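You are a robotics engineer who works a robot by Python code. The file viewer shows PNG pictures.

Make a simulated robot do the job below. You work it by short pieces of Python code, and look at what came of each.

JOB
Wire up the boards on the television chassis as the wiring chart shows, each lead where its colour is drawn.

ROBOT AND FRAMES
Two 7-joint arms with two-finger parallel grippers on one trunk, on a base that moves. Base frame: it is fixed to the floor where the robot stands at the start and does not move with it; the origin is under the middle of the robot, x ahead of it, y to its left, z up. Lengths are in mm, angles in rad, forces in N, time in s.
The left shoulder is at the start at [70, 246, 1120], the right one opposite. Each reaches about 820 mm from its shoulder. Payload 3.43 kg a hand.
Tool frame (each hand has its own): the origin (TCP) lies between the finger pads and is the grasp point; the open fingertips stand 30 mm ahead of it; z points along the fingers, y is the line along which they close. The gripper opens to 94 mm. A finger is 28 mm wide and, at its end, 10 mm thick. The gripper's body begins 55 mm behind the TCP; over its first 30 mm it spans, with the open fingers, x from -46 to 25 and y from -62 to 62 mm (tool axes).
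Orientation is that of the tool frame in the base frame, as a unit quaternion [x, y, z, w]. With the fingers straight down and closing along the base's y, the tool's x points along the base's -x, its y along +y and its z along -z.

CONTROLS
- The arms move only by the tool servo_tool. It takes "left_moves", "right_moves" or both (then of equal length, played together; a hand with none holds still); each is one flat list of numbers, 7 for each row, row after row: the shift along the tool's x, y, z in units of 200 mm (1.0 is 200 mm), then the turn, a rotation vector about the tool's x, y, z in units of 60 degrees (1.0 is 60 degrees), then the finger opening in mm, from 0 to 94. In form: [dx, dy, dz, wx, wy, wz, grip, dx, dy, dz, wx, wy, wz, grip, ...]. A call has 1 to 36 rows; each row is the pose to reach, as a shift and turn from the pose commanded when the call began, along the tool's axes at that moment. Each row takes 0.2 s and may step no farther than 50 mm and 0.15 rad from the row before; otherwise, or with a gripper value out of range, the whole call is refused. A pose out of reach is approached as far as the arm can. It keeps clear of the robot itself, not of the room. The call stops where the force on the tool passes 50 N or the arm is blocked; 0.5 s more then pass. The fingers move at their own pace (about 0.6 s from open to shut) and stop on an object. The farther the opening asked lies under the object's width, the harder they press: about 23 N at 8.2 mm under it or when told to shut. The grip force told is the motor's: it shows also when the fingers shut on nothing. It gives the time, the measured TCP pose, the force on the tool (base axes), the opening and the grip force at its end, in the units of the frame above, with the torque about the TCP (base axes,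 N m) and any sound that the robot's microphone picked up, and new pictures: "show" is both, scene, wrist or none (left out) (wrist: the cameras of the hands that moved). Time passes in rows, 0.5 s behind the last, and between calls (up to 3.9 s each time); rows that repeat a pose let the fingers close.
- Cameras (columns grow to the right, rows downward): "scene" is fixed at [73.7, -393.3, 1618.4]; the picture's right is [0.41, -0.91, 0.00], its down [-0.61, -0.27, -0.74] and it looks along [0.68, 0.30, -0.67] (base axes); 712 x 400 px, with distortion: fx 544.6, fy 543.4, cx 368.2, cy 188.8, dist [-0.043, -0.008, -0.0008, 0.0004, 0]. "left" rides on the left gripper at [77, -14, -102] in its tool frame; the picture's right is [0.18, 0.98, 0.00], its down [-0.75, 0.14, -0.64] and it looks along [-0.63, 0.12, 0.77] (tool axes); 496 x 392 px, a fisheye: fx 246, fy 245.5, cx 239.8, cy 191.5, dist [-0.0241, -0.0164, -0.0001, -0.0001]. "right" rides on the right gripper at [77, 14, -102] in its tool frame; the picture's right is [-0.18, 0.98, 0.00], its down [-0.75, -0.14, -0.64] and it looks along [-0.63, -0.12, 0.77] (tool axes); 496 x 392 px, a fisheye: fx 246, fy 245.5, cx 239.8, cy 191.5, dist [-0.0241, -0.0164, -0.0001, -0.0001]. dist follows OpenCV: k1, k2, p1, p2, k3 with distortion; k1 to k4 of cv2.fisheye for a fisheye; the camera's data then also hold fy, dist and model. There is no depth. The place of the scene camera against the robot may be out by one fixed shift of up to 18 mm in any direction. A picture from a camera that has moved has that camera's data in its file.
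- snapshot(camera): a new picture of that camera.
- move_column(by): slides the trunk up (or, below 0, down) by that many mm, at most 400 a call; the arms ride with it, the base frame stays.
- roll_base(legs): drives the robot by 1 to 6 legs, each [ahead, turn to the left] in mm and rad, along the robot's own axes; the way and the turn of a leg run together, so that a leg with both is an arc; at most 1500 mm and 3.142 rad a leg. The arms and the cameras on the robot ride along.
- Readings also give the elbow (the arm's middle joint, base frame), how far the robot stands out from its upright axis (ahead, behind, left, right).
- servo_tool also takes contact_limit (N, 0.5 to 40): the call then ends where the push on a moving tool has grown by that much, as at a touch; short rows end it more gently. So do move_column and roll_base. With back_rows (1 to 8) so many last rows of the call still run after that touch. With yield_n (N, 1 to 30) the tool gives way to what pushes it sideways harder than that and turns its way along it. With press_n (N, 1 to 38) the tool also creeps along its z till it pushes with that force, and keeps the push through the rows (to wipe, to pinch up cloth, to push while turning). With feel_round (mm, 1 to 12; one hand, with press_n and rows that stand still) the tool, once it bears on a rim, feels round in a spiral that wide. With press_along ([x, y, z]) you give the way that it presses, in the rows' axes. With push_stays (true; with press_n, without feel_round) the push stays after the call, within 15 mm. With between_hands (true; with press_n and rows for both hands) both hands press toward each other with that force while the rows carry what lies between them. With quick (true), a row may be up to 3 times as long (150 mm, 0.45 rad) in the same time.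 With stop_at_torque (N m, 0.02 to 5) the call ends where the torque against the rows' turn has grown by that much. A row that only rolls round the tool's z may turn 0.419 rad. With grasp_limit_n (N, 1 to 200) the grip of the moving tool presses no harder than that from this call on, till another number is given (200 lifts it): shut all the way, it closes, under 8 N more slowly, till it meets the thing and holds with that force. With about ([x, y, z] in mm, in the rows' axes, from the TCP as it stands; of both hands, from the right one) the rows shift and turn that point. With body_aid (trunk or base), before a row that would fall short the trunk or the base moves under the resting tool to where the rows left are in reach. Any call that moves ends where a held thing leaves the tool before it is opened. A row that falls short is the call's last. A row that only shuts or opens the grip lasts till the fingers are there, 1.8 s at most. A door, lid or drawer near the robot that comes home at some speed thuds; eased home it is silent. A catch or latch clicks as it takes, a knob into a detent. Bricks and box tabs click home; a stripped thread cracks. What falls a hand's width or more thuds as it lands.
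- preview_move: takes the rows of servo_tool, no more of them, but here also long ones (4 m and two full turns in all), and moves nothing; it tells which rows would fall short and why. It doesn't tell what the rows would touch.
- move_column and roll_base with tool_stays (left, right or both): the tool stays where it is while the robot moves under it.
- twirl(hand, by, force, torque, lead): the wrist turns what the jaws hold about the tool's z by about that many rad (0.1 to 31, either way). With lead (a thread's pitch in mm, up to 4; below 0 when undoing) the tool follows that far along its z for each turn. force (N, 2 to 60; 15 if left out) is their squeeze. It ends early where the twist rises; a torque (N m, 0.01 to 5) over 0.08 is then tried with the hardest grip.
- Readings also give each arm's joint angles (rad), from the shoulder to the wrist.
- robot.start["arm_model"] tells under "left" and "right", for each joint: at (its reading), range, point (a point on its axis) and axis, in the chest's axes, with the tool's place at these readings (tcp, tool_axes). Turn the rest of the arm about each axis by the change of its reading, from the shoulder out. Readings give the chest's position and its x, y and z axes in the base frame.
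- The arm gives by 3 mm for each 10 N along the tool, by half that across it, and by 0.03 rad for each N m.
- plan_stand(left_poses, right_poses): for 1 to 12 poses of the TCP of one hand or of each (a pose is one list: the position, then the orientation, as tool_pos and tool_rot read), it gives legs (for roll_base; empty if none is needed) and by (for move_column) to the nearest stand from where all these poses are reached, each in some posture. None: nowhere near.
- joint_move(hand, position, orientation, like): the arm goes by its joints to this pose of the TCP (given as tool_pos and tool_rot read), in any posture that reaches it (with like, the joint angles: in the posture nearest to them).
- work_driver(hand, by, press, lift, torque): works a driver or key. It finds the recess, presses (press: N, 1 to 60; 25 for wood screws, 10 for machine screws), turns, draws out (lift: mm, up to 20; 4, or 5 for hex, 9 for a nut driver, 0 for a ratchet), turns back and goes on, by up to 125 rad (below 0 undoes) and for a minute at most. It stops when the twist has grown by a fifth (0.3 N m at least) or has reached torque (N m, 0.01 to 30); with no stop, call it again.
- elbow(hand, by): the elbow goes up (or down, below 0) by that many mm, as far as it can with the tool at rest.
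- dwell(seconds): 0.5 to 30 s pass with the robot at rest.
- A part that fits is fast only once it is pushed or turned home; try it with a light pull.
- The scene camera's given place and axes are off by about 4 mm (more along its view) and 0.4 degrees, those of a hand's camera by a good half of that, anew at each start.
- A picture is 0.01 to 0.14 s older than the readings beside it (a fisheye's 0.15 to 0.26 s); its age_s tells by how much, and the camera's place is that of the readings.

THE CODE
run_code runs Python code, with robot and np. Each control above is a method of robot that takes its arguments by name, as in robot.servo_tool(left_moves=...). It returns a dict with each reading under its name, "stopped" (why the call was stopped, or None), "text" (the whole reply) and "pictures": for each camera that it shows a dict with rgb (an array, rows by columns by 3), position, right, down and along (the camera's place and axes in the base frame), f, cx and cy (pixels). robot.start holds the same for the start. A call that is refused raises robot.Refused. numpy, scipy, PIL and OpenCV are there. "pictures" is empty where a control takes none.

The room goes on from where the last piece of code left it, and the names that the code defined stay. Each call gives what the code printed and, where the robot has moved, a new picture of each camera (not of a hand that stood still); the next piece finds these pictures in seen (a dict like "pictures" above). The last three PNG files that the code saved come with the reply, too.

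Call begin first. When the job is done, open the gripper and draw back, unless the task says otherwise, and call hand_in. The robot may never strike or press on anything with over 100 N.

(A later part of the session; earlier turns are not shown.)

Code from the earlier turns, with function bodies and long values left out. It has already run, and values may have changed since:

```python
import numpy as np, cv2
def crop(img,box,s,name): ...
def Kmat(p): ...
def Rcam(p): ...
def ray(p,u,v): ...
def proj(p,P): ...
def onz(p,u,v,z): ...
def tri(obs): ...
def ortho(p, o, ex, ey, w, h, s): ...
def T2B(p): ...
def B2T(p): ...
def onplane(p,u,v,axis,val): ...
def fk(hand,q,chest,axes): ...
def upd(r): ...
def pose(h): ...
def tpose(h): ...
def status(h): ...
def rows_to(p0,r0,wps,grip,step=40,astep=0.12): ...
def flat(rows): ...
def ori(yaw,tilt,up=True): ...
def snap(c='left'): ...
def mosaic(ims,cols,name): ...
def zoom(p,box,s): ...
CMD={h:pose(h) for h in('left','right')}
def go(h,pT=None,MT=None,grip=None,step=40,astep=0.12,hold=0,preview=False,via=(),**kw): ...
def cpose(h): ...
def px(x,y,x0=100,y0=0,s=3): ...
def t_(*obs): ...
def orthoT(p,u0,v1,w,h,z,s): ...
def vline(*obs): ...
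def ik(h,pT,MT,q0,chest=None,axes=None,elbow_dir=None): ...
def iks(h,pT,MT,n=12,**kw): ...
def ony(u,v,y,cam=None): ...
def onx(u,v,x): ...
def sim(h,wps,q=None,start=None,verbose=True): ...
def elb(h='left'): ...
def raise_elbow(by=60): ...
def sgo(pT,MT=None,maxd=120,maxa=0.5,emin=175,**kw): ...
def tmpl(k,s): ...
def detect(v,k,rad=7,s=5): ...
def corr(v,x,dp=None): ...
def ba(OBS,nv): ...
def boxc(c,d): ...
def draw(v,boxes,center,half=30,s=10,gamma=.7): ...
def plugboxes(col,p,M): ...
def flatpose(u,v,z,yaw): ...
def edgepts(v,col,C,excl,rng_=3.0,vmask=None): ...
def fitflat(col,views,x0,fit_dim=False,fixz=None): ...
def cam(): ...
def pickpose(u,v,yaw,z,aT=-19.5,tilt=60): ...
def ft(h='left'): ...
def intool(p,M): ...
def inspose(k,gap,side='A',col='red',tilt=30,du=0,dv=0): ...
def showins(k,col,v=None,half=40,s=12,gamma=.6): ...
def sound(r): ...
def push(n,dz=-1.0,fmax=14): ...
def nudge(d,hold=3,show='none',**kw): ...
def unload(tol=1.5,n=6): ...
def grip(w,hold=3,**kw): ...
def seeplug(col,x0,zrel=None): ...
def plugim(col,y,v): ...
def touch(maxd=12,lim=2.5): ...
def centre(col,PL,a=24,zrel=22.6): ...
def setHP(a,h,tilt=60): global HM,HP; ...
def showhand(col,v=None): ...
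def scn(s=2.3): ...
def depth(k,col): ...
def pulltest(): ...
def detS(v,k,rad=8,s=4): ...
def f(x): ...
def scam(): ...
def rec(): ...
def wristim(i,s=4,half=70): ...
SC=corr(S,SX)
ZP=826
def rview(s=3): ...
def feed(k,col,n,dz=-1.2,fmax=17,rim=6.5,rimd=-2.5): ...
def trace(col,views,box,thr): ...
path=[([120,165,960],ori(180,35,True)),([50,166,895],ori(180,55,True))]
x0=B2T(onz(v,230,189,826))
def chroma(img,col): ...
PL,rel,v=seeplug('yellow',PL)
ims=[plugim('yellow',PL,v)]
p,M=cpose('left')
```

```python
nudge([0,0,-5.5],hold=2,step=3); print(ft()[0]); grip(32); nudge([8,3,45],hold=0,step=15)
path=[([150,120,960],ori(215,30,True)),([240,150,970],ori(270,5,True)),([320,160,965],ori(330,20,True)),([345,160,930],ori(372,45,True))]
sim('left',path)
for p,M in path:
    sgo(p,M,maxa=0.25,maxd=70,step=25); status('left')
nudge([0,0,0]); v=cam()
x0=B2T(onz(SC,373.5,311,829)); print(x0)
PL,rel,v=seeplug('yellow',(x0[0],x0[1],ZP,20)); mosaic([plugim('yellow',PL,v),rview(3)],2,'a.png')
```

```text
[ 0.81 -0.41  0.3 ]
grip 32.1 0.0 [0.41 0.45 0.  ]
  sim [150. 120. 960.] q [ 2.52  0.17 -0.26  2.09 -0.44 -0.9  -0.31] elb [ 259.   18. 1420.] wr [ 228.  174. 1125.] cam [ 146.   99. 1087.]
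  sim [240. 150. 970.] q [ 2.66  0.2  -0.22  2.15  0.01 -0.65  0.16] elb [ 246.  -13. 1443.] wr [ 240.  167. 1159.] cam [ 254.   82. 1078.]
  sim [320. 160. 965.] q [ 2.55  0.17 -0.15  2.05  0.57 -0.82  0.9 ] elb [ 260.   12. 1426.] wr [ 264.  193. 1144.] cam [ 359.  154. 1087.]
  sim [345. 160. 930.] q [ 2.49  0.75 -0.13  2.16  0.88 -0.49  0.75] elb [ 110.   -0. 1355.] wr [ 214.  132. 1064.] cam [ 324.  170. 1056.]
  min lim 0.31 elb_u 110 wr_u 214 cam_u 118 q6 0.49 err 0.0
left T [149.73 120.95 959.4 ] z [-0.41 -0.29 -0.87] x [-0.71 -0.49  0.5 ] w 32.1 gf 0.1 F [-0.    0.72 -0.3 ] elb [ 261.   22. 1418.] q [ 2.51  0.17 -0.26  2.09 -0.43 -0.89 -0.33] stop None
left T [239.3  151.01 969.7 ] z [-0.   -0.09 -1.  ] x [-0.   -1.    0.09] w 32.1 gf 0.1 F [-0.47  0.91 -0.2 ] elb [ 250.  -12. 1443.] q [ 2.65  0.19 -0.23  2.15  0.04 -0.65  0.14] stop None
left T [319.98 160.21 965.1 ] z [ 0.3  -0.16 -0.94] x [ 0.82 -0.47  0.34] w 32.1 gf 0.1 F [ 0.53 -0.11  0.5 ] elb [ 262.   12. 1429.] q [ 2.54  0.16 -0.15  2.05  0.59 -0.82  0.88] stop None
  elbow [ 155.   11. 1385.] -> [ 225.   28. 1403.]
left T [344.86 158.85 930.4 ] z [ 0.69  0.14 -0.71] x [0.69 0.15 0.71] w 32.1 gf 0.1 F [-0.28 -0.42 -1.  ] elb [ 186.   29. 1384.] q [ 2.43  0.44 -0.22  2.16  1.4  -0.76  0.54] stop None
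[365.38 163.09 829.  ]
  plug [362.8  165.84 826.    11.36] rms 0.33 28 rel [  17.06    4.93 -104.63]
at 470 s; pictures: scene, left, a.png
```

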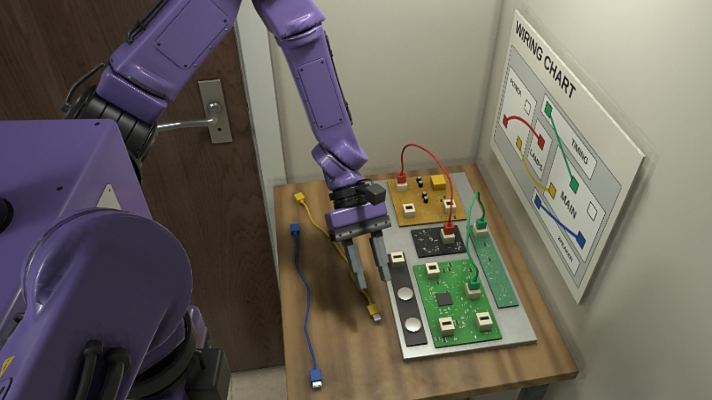

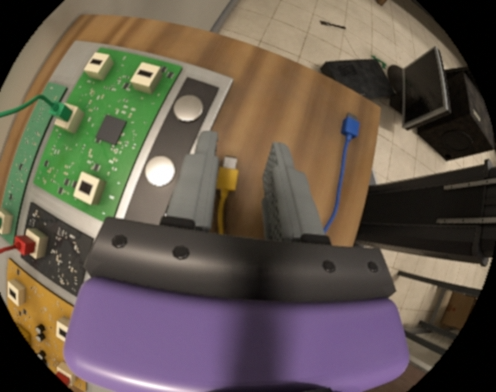

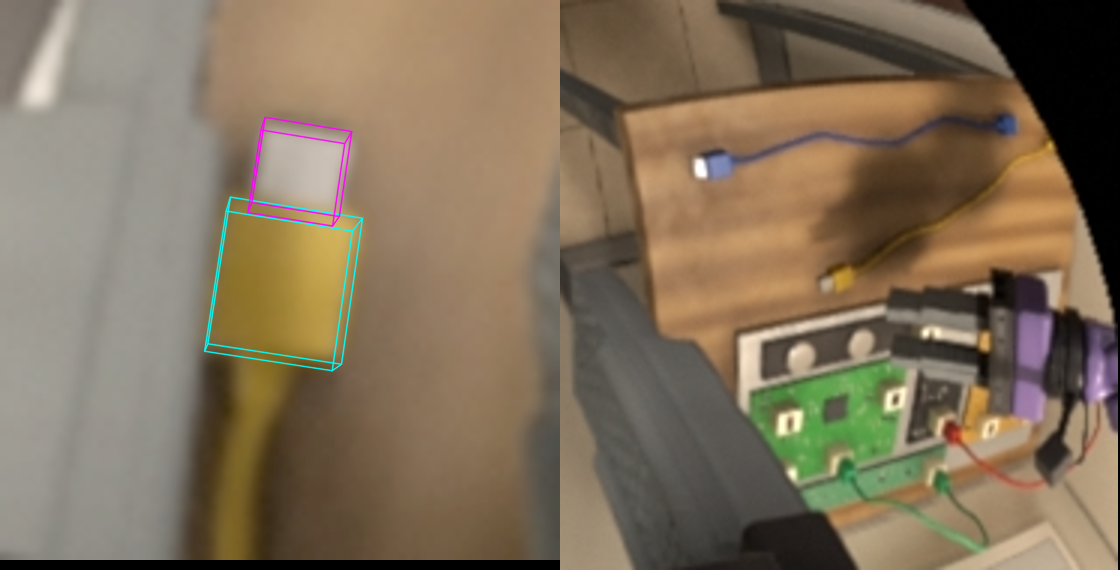

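```python
p,M=pickpose(PL[0]+2,PL[1],PL[3],885,-24); sgo(p,M,maxa=.15,step=15,hold=2,grip=30); status('left')
PL,rel,v=seeplug('yellow',(PL[0]+2,PL[1],ZP,PL[3]))
p,M=pickpose(PL[0],PL[1],PL[3],854,-24); go('left',p,M,step=5,hold=2,show='none'); status('left')
touch()
PL,rel,v=centre('yellow',PL,24,22.6); status('left')
mosaic([plugim('yellow',PL,v)],1,'a.png')
```

```text
elbow [ 151.   40. 1344.] -> [ 189.   55. 1352.]
left T [339.38 162.35 883.7 ] z [ 0.85  0.18 -0.5 ] x [0.49 0.1  0.87] w 30.1 gf 0.1 F [0.3  0.28 0.4 ] elb [ 157.   63. 1307.] q [ 2.13  0.57 -0.17  1.97  1.56 -1.09  0.41] stop None
  plug [363.04 164.88 826.    11.93] rms 0.35 52 rel [ 22.3    2.57 -58.25]
left T [339.83 161.21 854.2 ] z [ 0.85  0.18 -0.5 ] x [0.49 0.1  0.87] w 30.1 gf 0.0 F [ 0.89 -0.47 -0.1 ] elb [ 157.   74. 1280.] q [ 2.    0.59 -0.11  1.9   1.59 -1.09  0.36] stop None
  stopped: stopped in row 9 (left hand): the force on the tool changed by as much as was asked; the c
  touch True 847.5 F [-0.2   2.41  4.  ] T [ 0.   -0.04  0.04] lever [9.01 0.03]
  after [340.72 160.75 847.  ] [-0.14 -0.03  0.4 ]
  plug [363.57 164.07 825.91  11.61] rms 0.21 57 rel [ 22.93   4.84 -22.6 ]
  shift [-0.58  0.01]
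left T [340.72 160.75 847.  ] z [ 0.85  0.18 -0.5 ] x [0.49 0.1  0.87] w 30.0 gf 0.0 F [-0.14 -0.03  0.4 ] elb [ 156.   73. 1275.] q [ 1.98  0.6  -0.1   1.89  1.59 -1.09  0.36] stop None
at 479 s; pictures: scene, left, a.png
```

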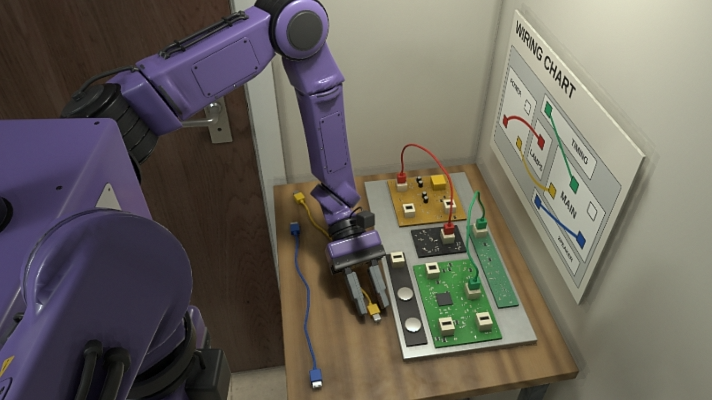

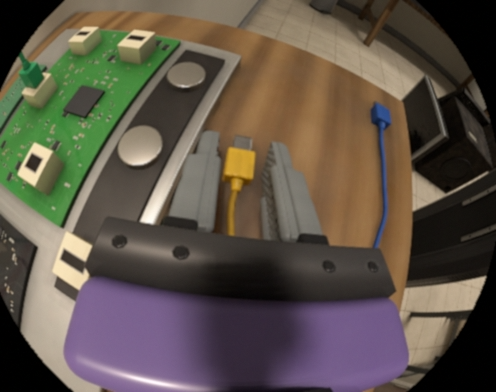

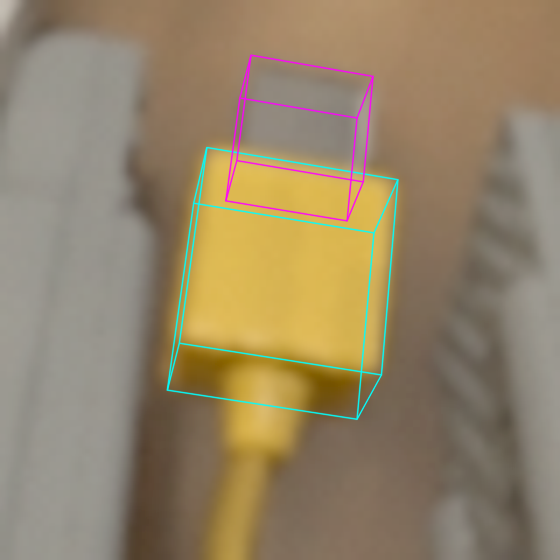

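```python
nudge([-0.5,0,0.5]); grip(0,4); setHP(23,22.4); ims=[showhand('yellow')]
nudge([-5,0,35],hold=1,step=10)
pg,Mg=inspose('yelL',30,col='yellow',dv=-4); print(pg)
path=[([315,185,915],ori(12,45,True)),([270,215,932],ori(8,20,True)),([220,248,935],ori(183,5,False)),(pg,Mg)]
sim('left',path)
for p,M in path:
    if elb()[0]>385: raise_elbow(30)
    sgo(p,M,maxa=0.25,maxd=70,step=12,astep=.07); status('left'); ims.append(scn())
ims.append(showhand('yellow')); mosaic(ims,3,'a.png')
```

```text
grip 17.0 22.9 [-1.11 -0.59 -0.3 ]
[166.56 271.69 928.81]
  sim [315. 185. 915.] q [ 2.31  0.36 -0.28  2.02  1.49 -0.95  0.58] elb [ 209.   53. 1367.] wr [ 184.  157. 1049.] cam [ 294.  195. 1041.]
  sim [270. 215. 932.] q [ 2.33 -0.01 -0.4   1.94  1.29 -0.88  0.9 ] elb [ 311.   49. 1388.] wr [ 206.  206. 1111.] cam [ 305.  234. 1054.]
  sim [220. 248. 935.] q [ 2.18 -0.3  -0.56  1.79  1.09 -0.85  1.14] elb [ 393.   54. 1348.] wr [ 237.  249. 1124.] cam [ 304.  267. 1030.]
  sim [166.56 271.69 928.81] q [ 1.91 -0.51 -0.8   1.67  0.89 -0.77  1.36] elb [ 446.   56. 1275.] wr [ 262.  271. 1093.] cam [284. 285. 979.]
  min lim -0.11 elb_u 162 wr_u 174 cam_u 284 q6 0.77 err 0.0
  elbow [ 156.   60. 1308.] -> [ 156.   60. 1308.]
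left T [315.99 184.43 914.7 ] z [ 0.69  0.15 -0.71] x [0.7  0.15 0.7 ] w 17.0 gf 23.2 F [-0.06  0.64  0.2 ] elb [ 213.   52. 1370.] q [ 2.32  0.35 -0.29  2.02  1.5  -0.95  0.58] stop None
left T [272.2  214.49 931.7 ] z [ 0.34  0.05 -0.94] x [0.93 0.13 0.34] w 17.0 gf 22.7 F [ 0.75  0.58 -0.5 ] elb [ 310.   50. 1388.] q [ 2.34 -0.01 -0.4   1.94  1.27 -0.88  0.92] stop None
left T [220.78 247.69 933.5 ] z [-0.09 -0.   -1.  ] x [ 0.99  0.05 -0.09] w 17.0 gf 22.9 F [ 0.2  -0.61  0.  ] elb [ 383.   54. 1354.] q [ 2.21 -0.26 -0.52  1.79  1.01 -0.81  1.17] stop None
left T [166.07 270.83 930.4 ] z [-0.5   0.   -0.87] x [ 0.87 -0.01 -0.5 ] w 17.0 gf 23.0 F [ 0.47 -0.55  0.3 ] elb [ 353.   68. 1345.] q [ 2.17 -0.13 -0.36  1.68 -0.11 -0.67  2.01] stop None
at 494 s; pictures: scene, left, a.png
```

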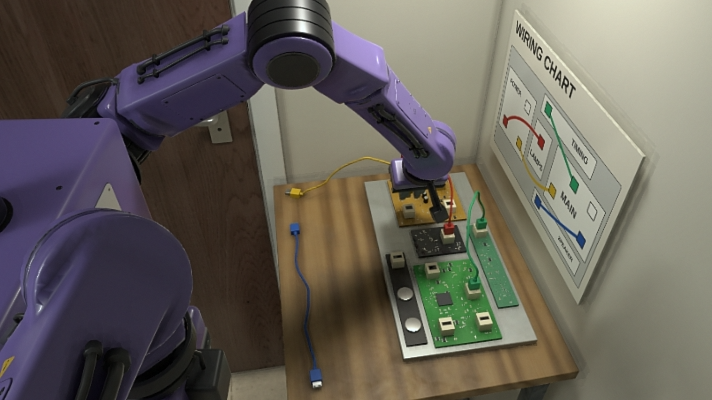

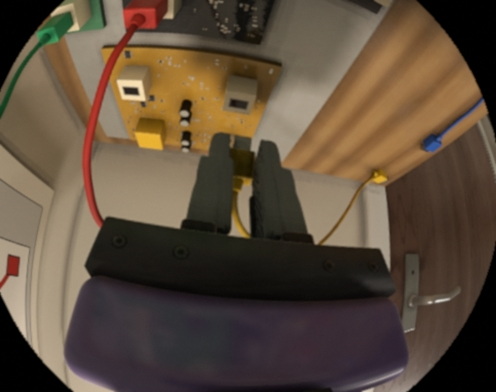

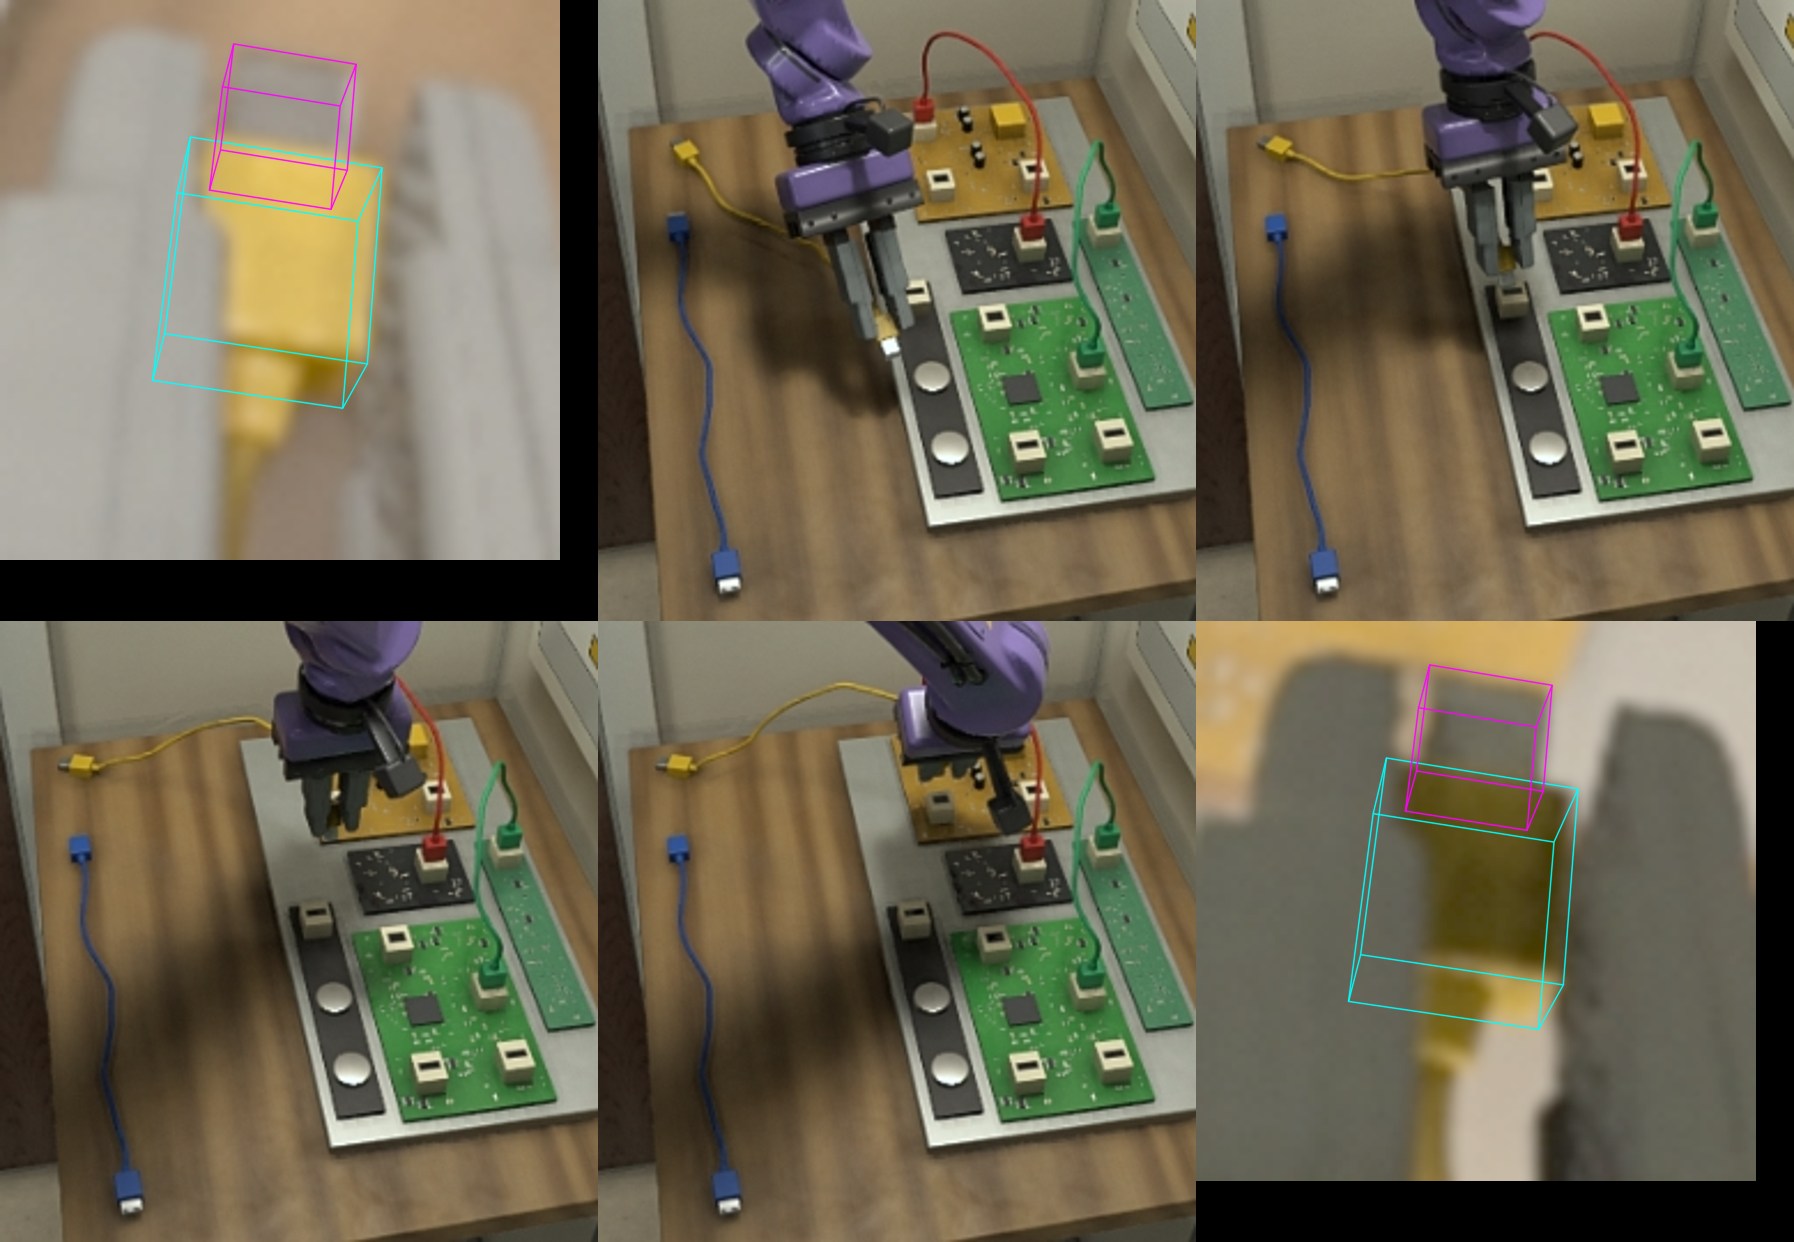

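```python
p,M=inspose('yelL',15,col='yellow'); go('left',p,M,step=5,hold=2,show='none'); print(depth('yelL','yellow'))
p,M=inspose('yelL',4,col='yellow'); go('left',p,M,step=3,hold=3,show='none'); print(depth('yelL','yellow')); status('left')
mosaic(showins('yelL','yellow',s=10),2,'a.png')
```

```text
[-0.48 -0.05 14.99]
[ 0.93 -0.67  3.98]
left T [167.47 274.94 902.8 ] z [-0.5   0.01 -0.87] x [ 0.87 -0.01 -0.5 ] w 17.0 gf 23.3 F [-0.53  0.11 -0.9 ] elb [ 354.   79. 1326.] q [ 2.09 -0.13 -0.37  1.62 -0.11 -0.64  2.02] stop None
at 497 s; pictures: scene, left, a.png
```

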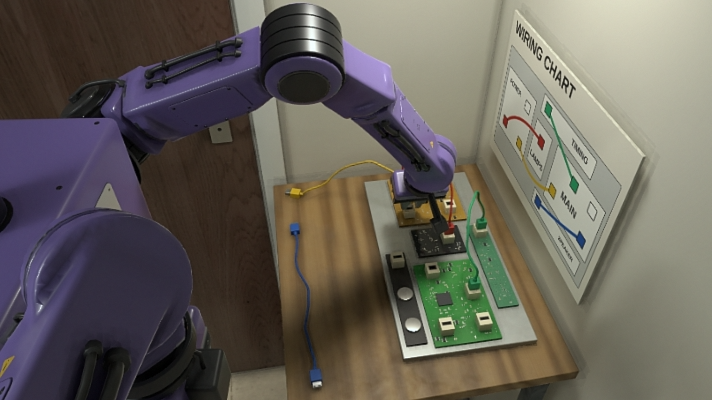

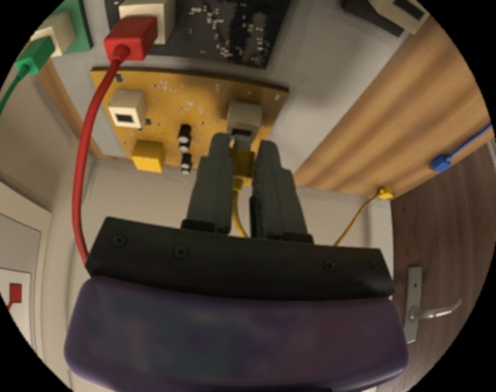

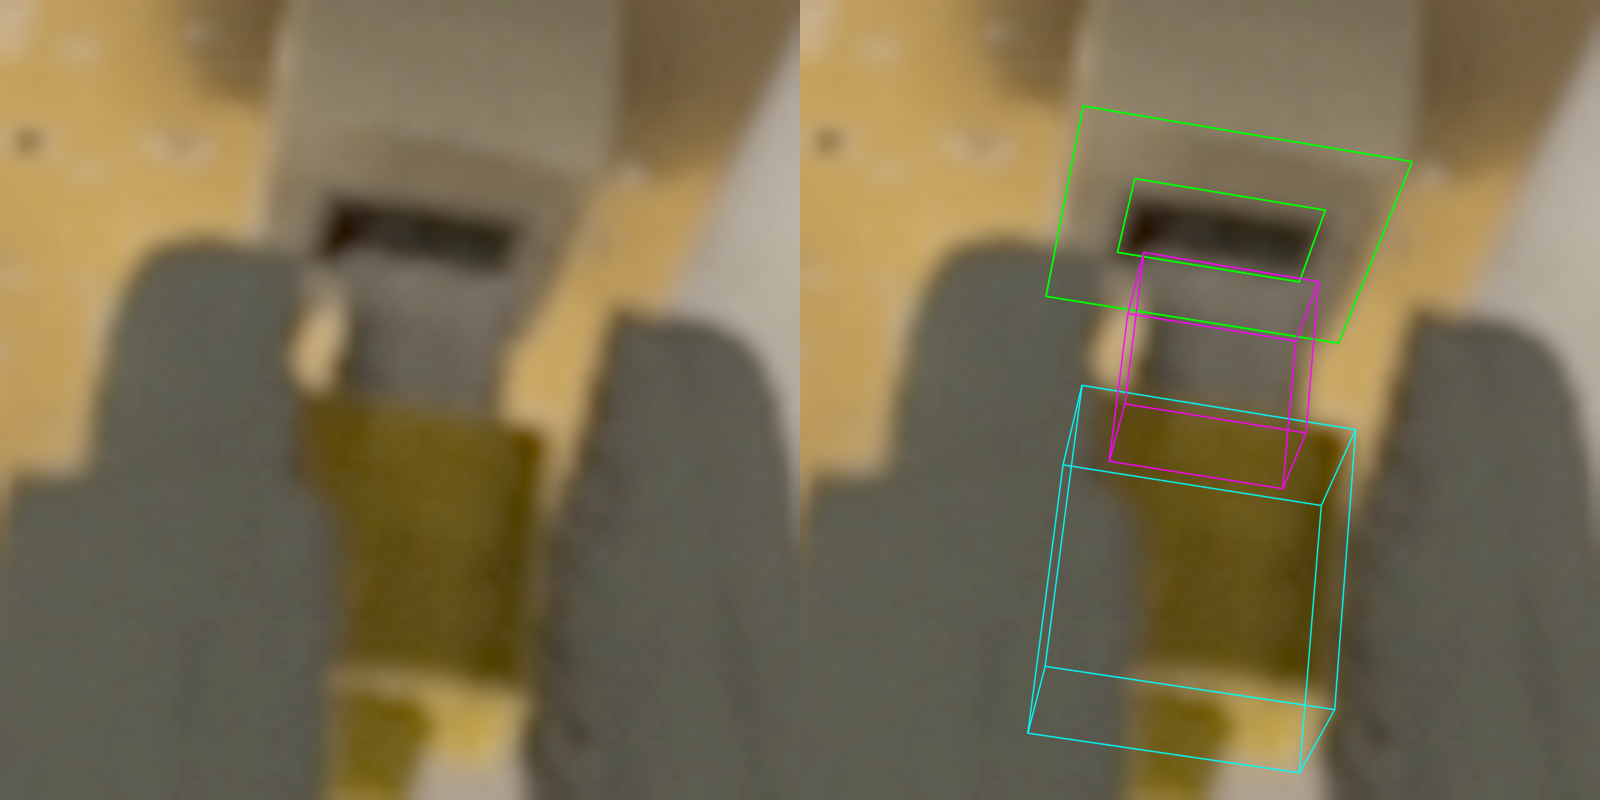

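```python
nudge([-0.2,0.8,0])
print(feed('yelL','yellow',28))
mosaic(showins('yelL','yellow',s=8),2,'a.png')
```

```text
tip [-0.24  1.18  2.98] F [-1.06  0.58  0.3 ] lever 6 []
tip [-0.27  1.68  1.48] F [ 0.27  0.78 -0.7 ] lever 19 []
tip [ 1.62  0.19 -0.42] F [ 0.25 -0.17  0.9 ] lever 28 []
tip [ 1.09  0.66 -1.02] F [-0.22  0.39  0.7 ] lever 22 []
tip [ 1.04  0.52 -1.34] F [-0.06  2.08  2.3 ] lever 21 []
tip [-1.16  1.73 -2.04] F [0.08 1.39 3.3 ] lever 25 []
tip [ 0.56  1.17 -4.62] F [-0.51  2.13  3.6 ] lever 36 []
tip [ 0.29  1.02 -4.24] F [-0.56  0.61  2.3 ] lever 47 []
tip [ 0.37  0.96 -4.64] F [-0.72  0.36  4.3 ] lever 30 []
tip [ 0.57 -0.37 -5.94] F [-0.7   0.94  4.8 ] lever 26 []
tip [ 0.55 -0.4  -6.38] F [-0.58  0.39  6.5 ] lever 23 []
tip [ 0.6  1.  -5.6] F [-0.47  0.91  6.7 ] lever 29 []
tip [ 0.21  0.46 -7.66] F [-1.39  0.8   9.6 ] lever 29 []
tip [ 0.29  0.45 -8.1 ] F [-0.09  0.78 11.  ] lever 19 []
tip [ 0.77  0.5  -8.08] F [-1.41 -0.14 11.4 ] lever 24 []
tip [ -0.21   1.17 -10.74] F [-0.42  1.36  7.8 ] lever 32 ['heard: snap']
tip [ -0.21   1.17 -11.04] F [-0.5   0.69  8.9 ] lever 28 []
tip [ -0.18   0.62 -12.05] F [-1.03  1.16 11.3 ] lever 22 []
tip [ -0.1    0.57 -12.15] F [-1.25  0.83 13.8 ] lever 22 []
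tip [ -0.16   0.68 -12.08] F [-2.58  0.27 16.7 ] lever 21 []
tip [ -0.26   0.71 -12.12] F [-0.28 -0.42 19.3 ] lever 20 []
True
at 516 s; pictures: scene, left, a.png
```

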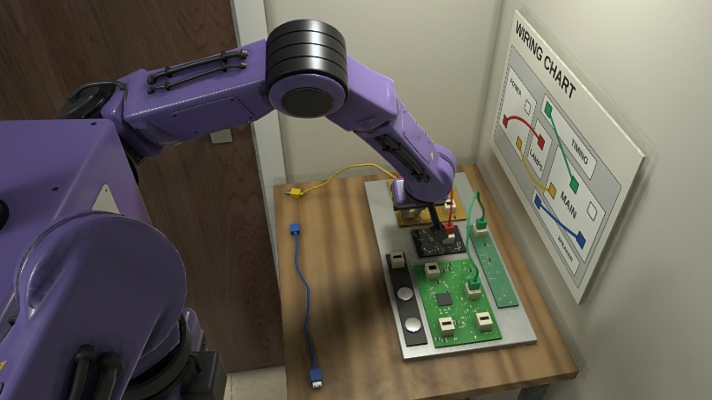

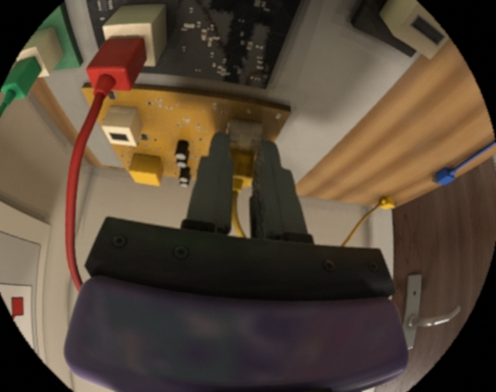

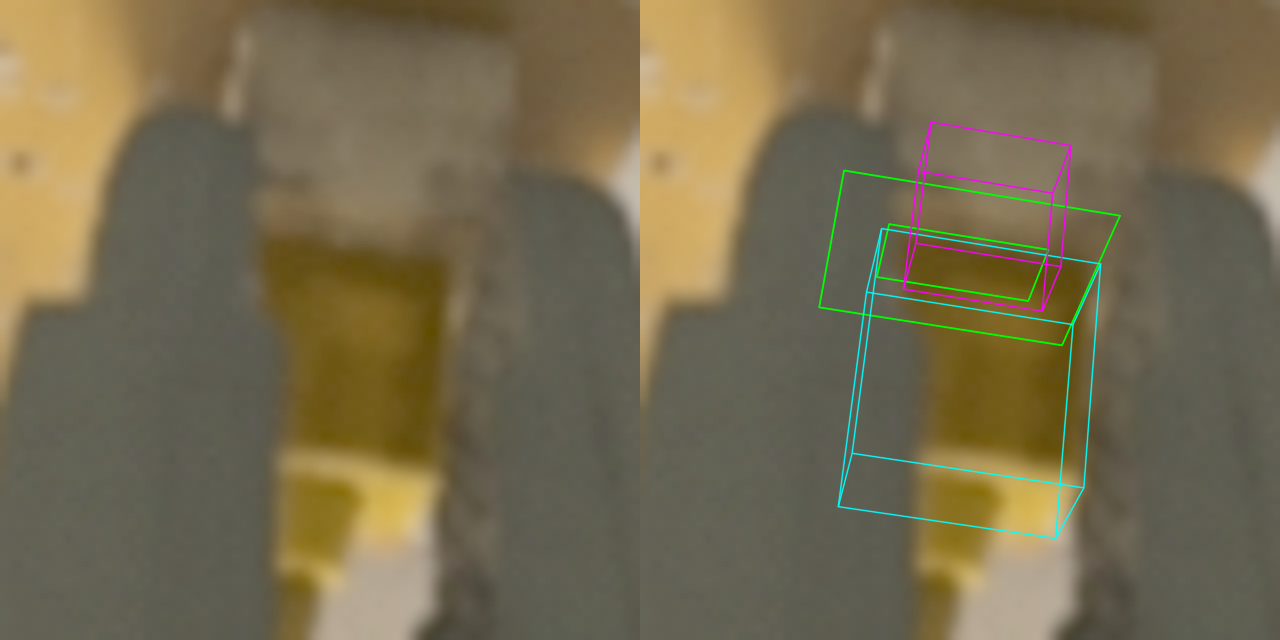

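```python
pulltest(); grip(32); CMD['left']=pose('left')
ims=showins('yelL','yellow',s=7)[:1]
nudge([28,-2,22],hold=1,step=8); nudge([25,-60,40],hold=0,step=15); print(ft()[0])
sgo([225,170,990],ori(160,12,False),maxa=.25); sgo([170,120,1000],ori(95,0,False),maxa=.3); status('left'); va=cam()
sgo([110,100,975],ori(90,0,False),hold=3,maxd=50); status('left'); vb=cam()
x0=B2T(onz(SC,296,192,829)); print(x0)
y,e,n=fitflat('yellow',[va,vb],(x0[0],x0[1],ZP,275),fixz=ZP); print(y,e,n); PL=y.copy()
mosaic(ims+[plugim('yellow',y,w) for w in(va,vb)],3,'a.png')
```

```text
unloaded [166.49 276.18 886.7 ] [ 0.08  0.67 -0.3 ]
pull [ 0.36  0.36 -3.3 ] dz 0.0 []
grip 32.0 0.1 [-0.03 -0.22  0.  ]
[-0.75 -0.58  0.2 ]
  elbow [ 175.  -66. 1450.] -> [ 192.  -64. 1455.]
  elbow [ 153.  -86. 1447.] -> [ 206.  -69. 1461.]
left T [ 171.03  120.16 1000.2 ] z [-0.  0. -1.] x [ 0.09 -1.   -0.  ] w 32.0 gf 0.0 F [-0.42 -0.08 -0.9 ] elb [ 169.  -82. 1457.] q [ 2.96  0.43 -0.44  2.27 -0.39 -0.67  0.36] stop None
  elbow [ 169.  -82. 1457.] -> [ 182.  -79. 1457.]
  elbow [ 161.  -81. 1451.] -> [ 184.  -71. 1456.]
left T [110.39  98.66 974.  ] z [-0.  0. -1.] x [ 0.01 -1.   -0.  ] w 32.0 gf 0.1 F [-0.05 -0.44 -0.2 ] elb [ 163.  -69. 1446.] q [ 2.88  0.43 -0.64  2.23 -0.24 -0.55 -0.1 ] stop None
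[ 31.84  52.52 829.  ]
[ 30.46  53.12 826.   249.16  20.    18.    11.  ] 0.6239569846819196 64
at 537 s; pictures: scene, left, a.png
```

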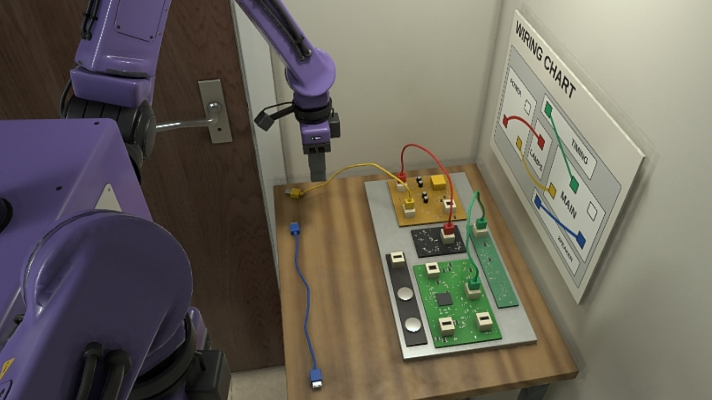

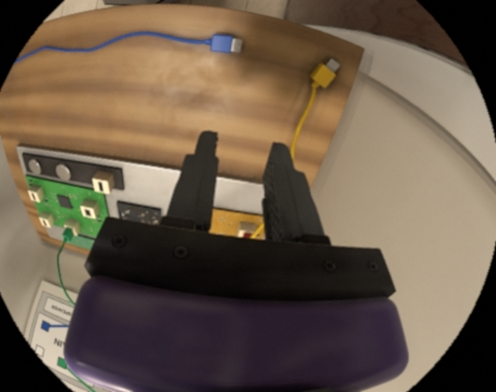

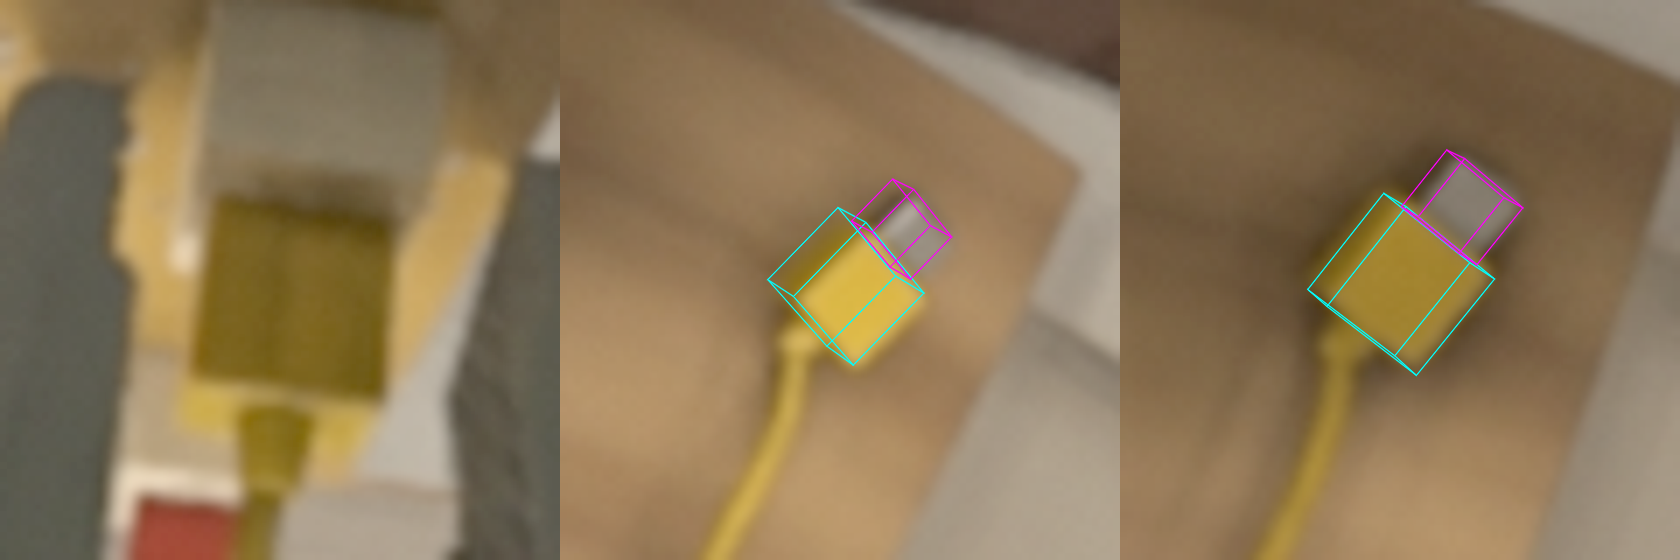

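```python
p,M=pickpose(PL[0]-1,PL[1]-3,PL[3],848.5,-24)
sim('left',[([65,85,965],ori(PL[3],35)),(p+[0,0,70],M),(p,M)])
sgo([65,85,965],ori(PL[3],35),maxa=.25); status('left')
sgo(p+[0,0,65],M,maxa=.2,hold=3,step=15); status('left')
PL,rel,v=seeplug('yellow',(PL[0]-1,PL[1]-3,ZP,PL[3])); ims=[plugim('yellow',PL,v)]; ss=[zoom(snap('scene'),(260,100,490,260),3.5)]
p,M=pickpose(PL[0],PL[1],PL[3],885,-24); go('left',p,M,step=5,hold=3,show='none'); status('left')
PL,rel,v=seeplug('yellow',PL); ims.append(plugim('yellow',PL,v)); ss.append(zoom(snap('scene'),(260,100,490,260),3.5))
mosaic(ims+ss,2,'a.png')
```

```text
sim [ 65.  85. 965.] q [ 2.49  0.4  -0.47  1.88 -0.19 -1.19 -0.11] elb [ 188.   18. 1398.] wr [ 104.  187. 1121.] cam [  77.   76. 1093.]
  sim [ 38.    72.55 918.5 ] q [ 2.02  0.38 -0.38  1.56 -0.05 -1.55  0.02] elb [ 206.   87. 1298.] wr [  97.  226. 1013.] cam [  69.  114. 1036.]
  sim [ 38.    72.55 848.5 ] q [ 1.79  0.42 -0.29  1.39 -0.04 -1.51  0.03] elb [ 200.   99. 1236.] wr [ 97. 226. 943.] cam [ 69. 114. 966.]
  min lim 0.11 elb_u 167 wr_u 97 cam_u 69 q6 0.62 err 0.0
  elbow [ 163.  -69. 1446.] -> [ 164.  -67. 1445.]
  elbow [ 169.  -41. 1439.] -> [ 169.  -41. 1439.]
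left T [ 66.25  85.42 964.6 ] z [-0.2  -0.54 -0.82] x [-0.29 -0.77  0.57] w 32.0 gf 0.1 F [-0.47  0.19  0.8 ] elb [ 187.   19. 1401.] q [ 2.48  0.4  -0.47  1.88 -0.18 -1.19 -0.12] stop None
left T [ 39.17  72.77 912.9 ] z [-0.31 -0.81 -0.5 ] x [-0.18 -0.47  0.87] w 32.0 gf 0.0 F [-0.5  -0.75  0.3 ] elb [ 210.   89. 1291.] q [ 2.    0.37 -0.39  1.54 -0.03 -1.55  0.01] stop None
  plug [ 30.1   51.35 826.   249.05] rms 0.20 41 rel [ -7.57 -21.94 -87.42]
left T [ 38.56  74.01 884.3 ] z [-0.31 -0.81 -0.5 ] x [-0.18 -0.47  0.87] w 32.0 gf 0.0 F [ 0.97  0.56 -0.2 ] elb [ 205.   92. 1273.] q [ 1.91  0.39 -0.35  1.48 -0.03 -1.52  0.01] stop None
  plug [ 31.49  50.17 826.   250.46] rms 0.21 49 rel [ -7.93 -22.59 -60.36]
at 547 s; pictures: scene, left, a.png
```

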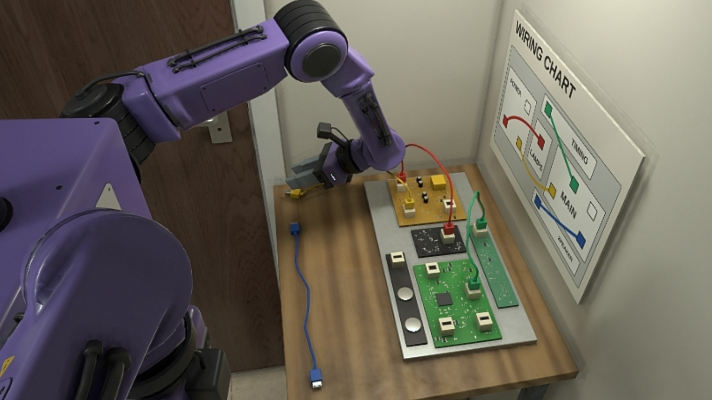

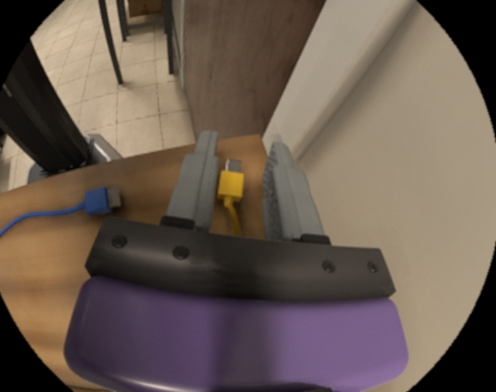

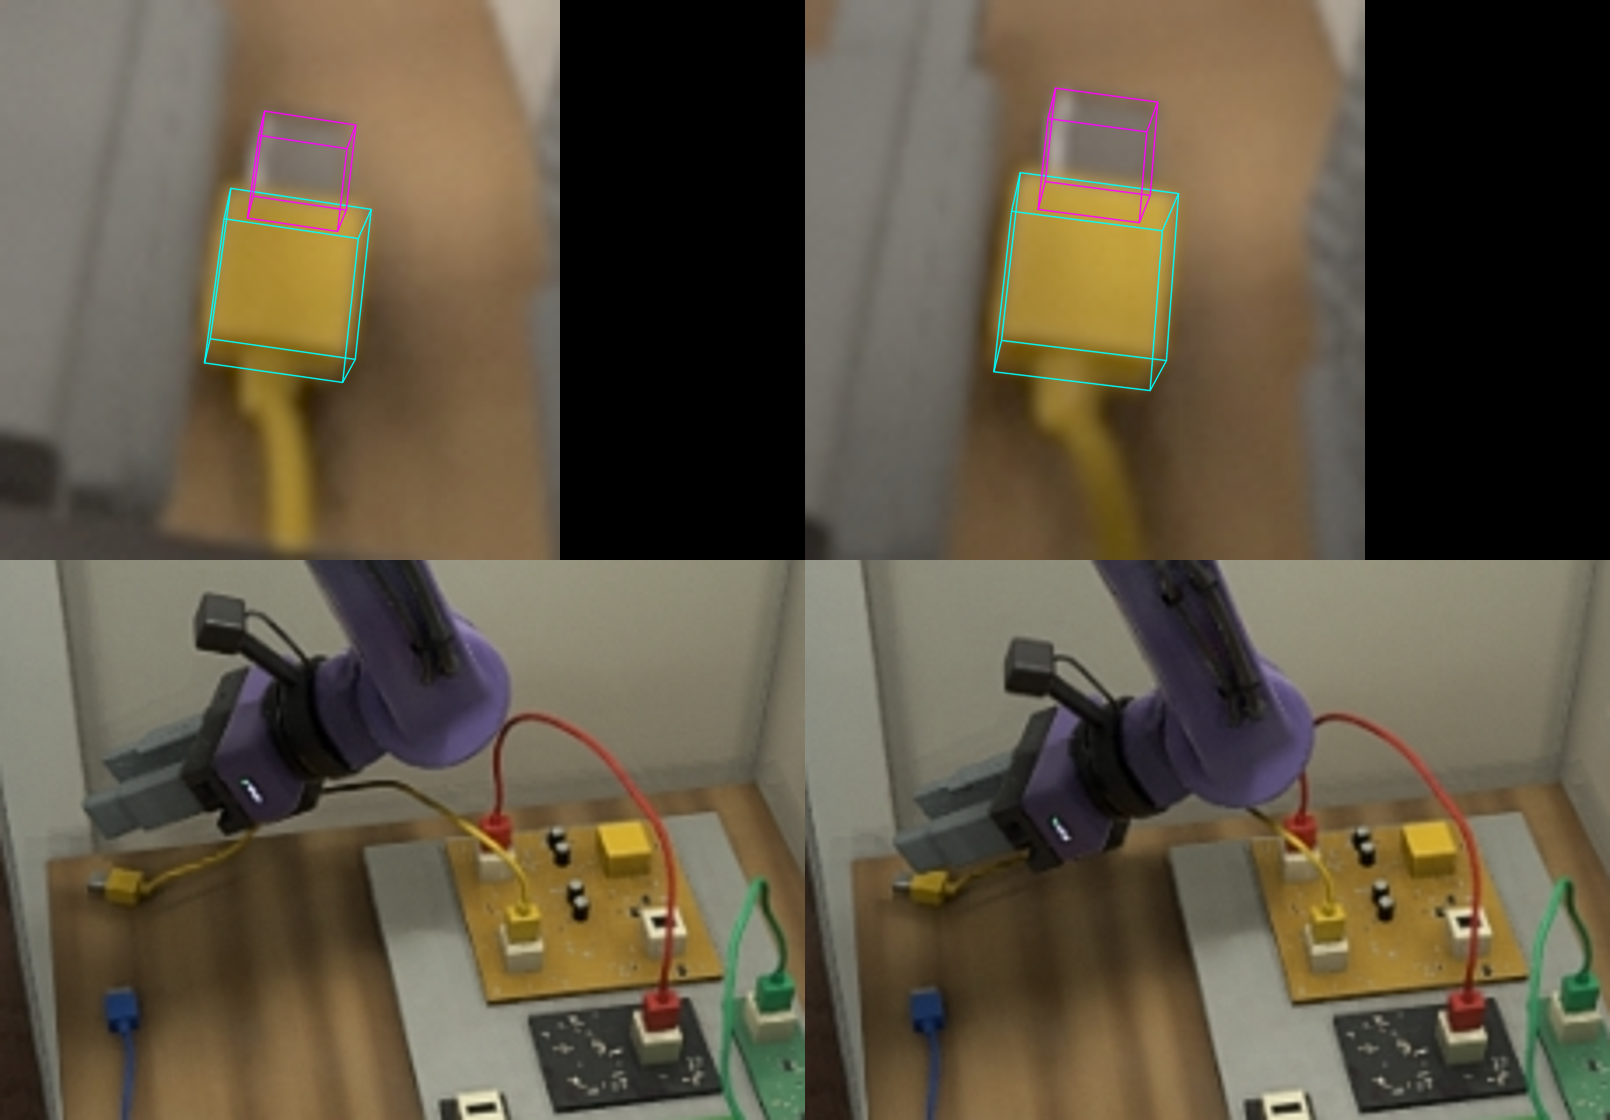

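```python
ims=[]
for z in (870,857):
    p,M=pickpose(PL[0],PL[1],PL[3],z,-24); go('left',p,M,step=3,hold=3,show='none'); status('left')
    PL,rel,v=seeplug('yellow',PL); ims.append(plugim('yellow',PL,v))
mosaic(ims+[zoom(snap('scene'),(260,100,490,260),3.3)],3,'a.png')
```

```text
left T [ 38.61  74.1  870.7 ] z [-0.29 -0.82 -0.5 ] x [-0.17 -0.47  0.87] w 32.0 gf 0.2 F [0.8  0.31 0.8 ] elb [ 204.   99. 1257.] q [ 1.86  0.4  -0.33  1.44 -0.01 -1.53  0.02] stop None
  plug [ 31.29  48.82 826.   248.77] rms 0.27 58 rel [ -8.42 -24.9  -44.85]
left T [ 40.23  70.75 857.5 ] z [-0.31 -0.81 -0.5 ] x [-0.18 -0.46  0.87] w 32.0 gf 0.1 F [0.44 0.31 0.  ] elb [ 206.   99. 1248.] q [ 1.82  0.39 -0.32  1.42 -0.03 -1.49  0.01] stop None
  plug [ 32.38  49.95 826.   239.04] rms 0.65 18 rel [ -8.26 -21.19 -32.2 ]
at 550 s; pictures: scene, left
```

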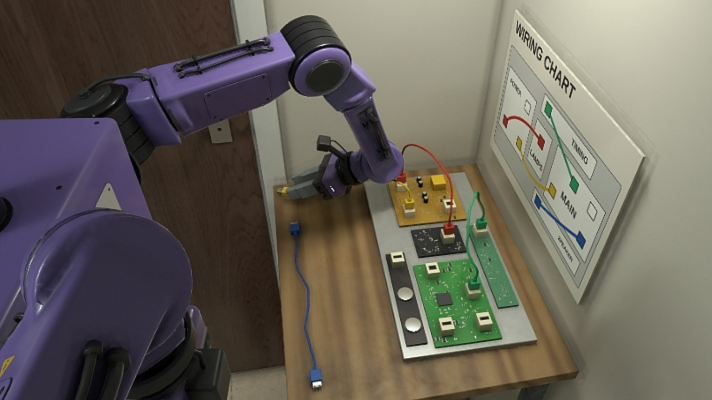

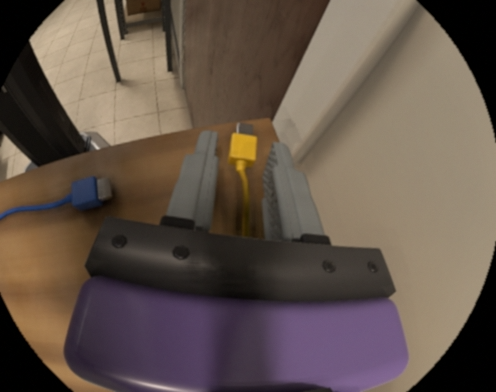

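```python
NIM=[0]
def mos(ims,cols): NIM[0]+=1; mosaic(ims,cols,'m%d.png'%NIM[0])
def plugat(col,u,v_,yaw,zrel=None):
    x0=B2T(onz(cam(),u,v_,826)); return seeplug(col,(x0[0],x0[1],ZP,yaw),zrel)
PL,rel,v=plugat('yellow',243,149,249)
print([B2T(onz(v,*q,821)) for q in[(270,117),(190,131),(130,144)]])
mos([plugim('yellow',PL,v),zoom(snap('scene'),(260,150,360,230),7)],2)
```

```text
plug [ 23.36  32.81 826.   249.34] rms 0.20 60 rel [-17.28 -38.33 -32.2 ]
[array([-10.19,   4.34, 821.  ]), array([ 56.39,   6.79, 821.  ]), array([103.27,   7.46, 821.  ])]
at 550 s; pictures: m1.png
```

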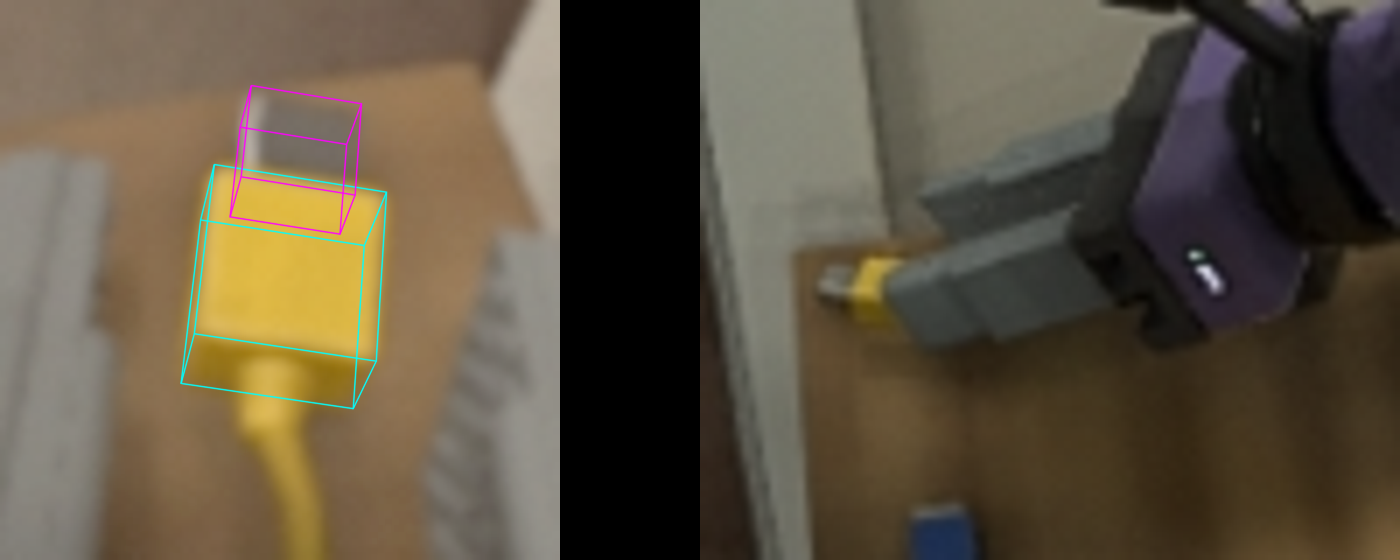

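```python
def track(col,PL,zrel=None):
    v=cam(); ch=chroma(v['rgb'],col); thr={'yellow':.17,'blue':.12,'red':.2,'green':.1}[col]
    m=cv2.erode((ch>thr).astype(np.uint8),np.ones((13,13),np.uint8)); ys,xs=np.nonzero(m); c=proj(v,T2B(PL[:3]))
    k=np.hypot(xs-c[0],ys-c[1])<35
    if k.any(): x0=B2T(onz(v,xs[k].mean(),ys[k].mean(),826))
    else: x0=PL; print('no blob')
    return seeplug(col,(x0[0],x0[1],ZP,PL[3]),zrel)
ims=[]
for z,a in ((857,-20),(853,-20)):
    p,M=pickpose(PL[0],PL[1],PL[3],z,a); go('left',p,M,step=2.5,hold=3,show='none'); status('left')
    PL,rel,v=track('yellow',PL); ims.append(plugim('yellow',PL,v))
mos(ims,2)
```

```text
left T [ 30.31  51.41 857.7 ] z [-0.31 -0.81 -0.5 ] x [-0.18 -0.47  0.87] w 32.0 gf 0.0 F [ 0.61  0.56 -0.9 ] elb [ 194.   95. 1249.] q [ 1.83  0.43 -0.33  1.48 -0.08 -1.43  0.  ] stop None
no blob
  plug [ 24.72  33.08 826.   250.61] rms 0.34 63 rel [ -6.43 -17.45 -31.73]
left T [ 31.19  52.38 852.7 ] z [-0.29 -0.82 -0.5 ] x [-0.17 -0.47  0.87] w 32.0 gf 0.0 F [0.39 0.22 0.1 ] elb [ 193.   94. 1246.] q [ 1.81  0.43 -0.32  1.45 -0.06 -1.45  0.01] stop None
no blob
  plug [ 24.42  33.47 826.   250.31] rms 0.25 65 rel [ -7.45 -18.63 -27.76]
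at 554 s; pictures: scene, left, m2.png
```

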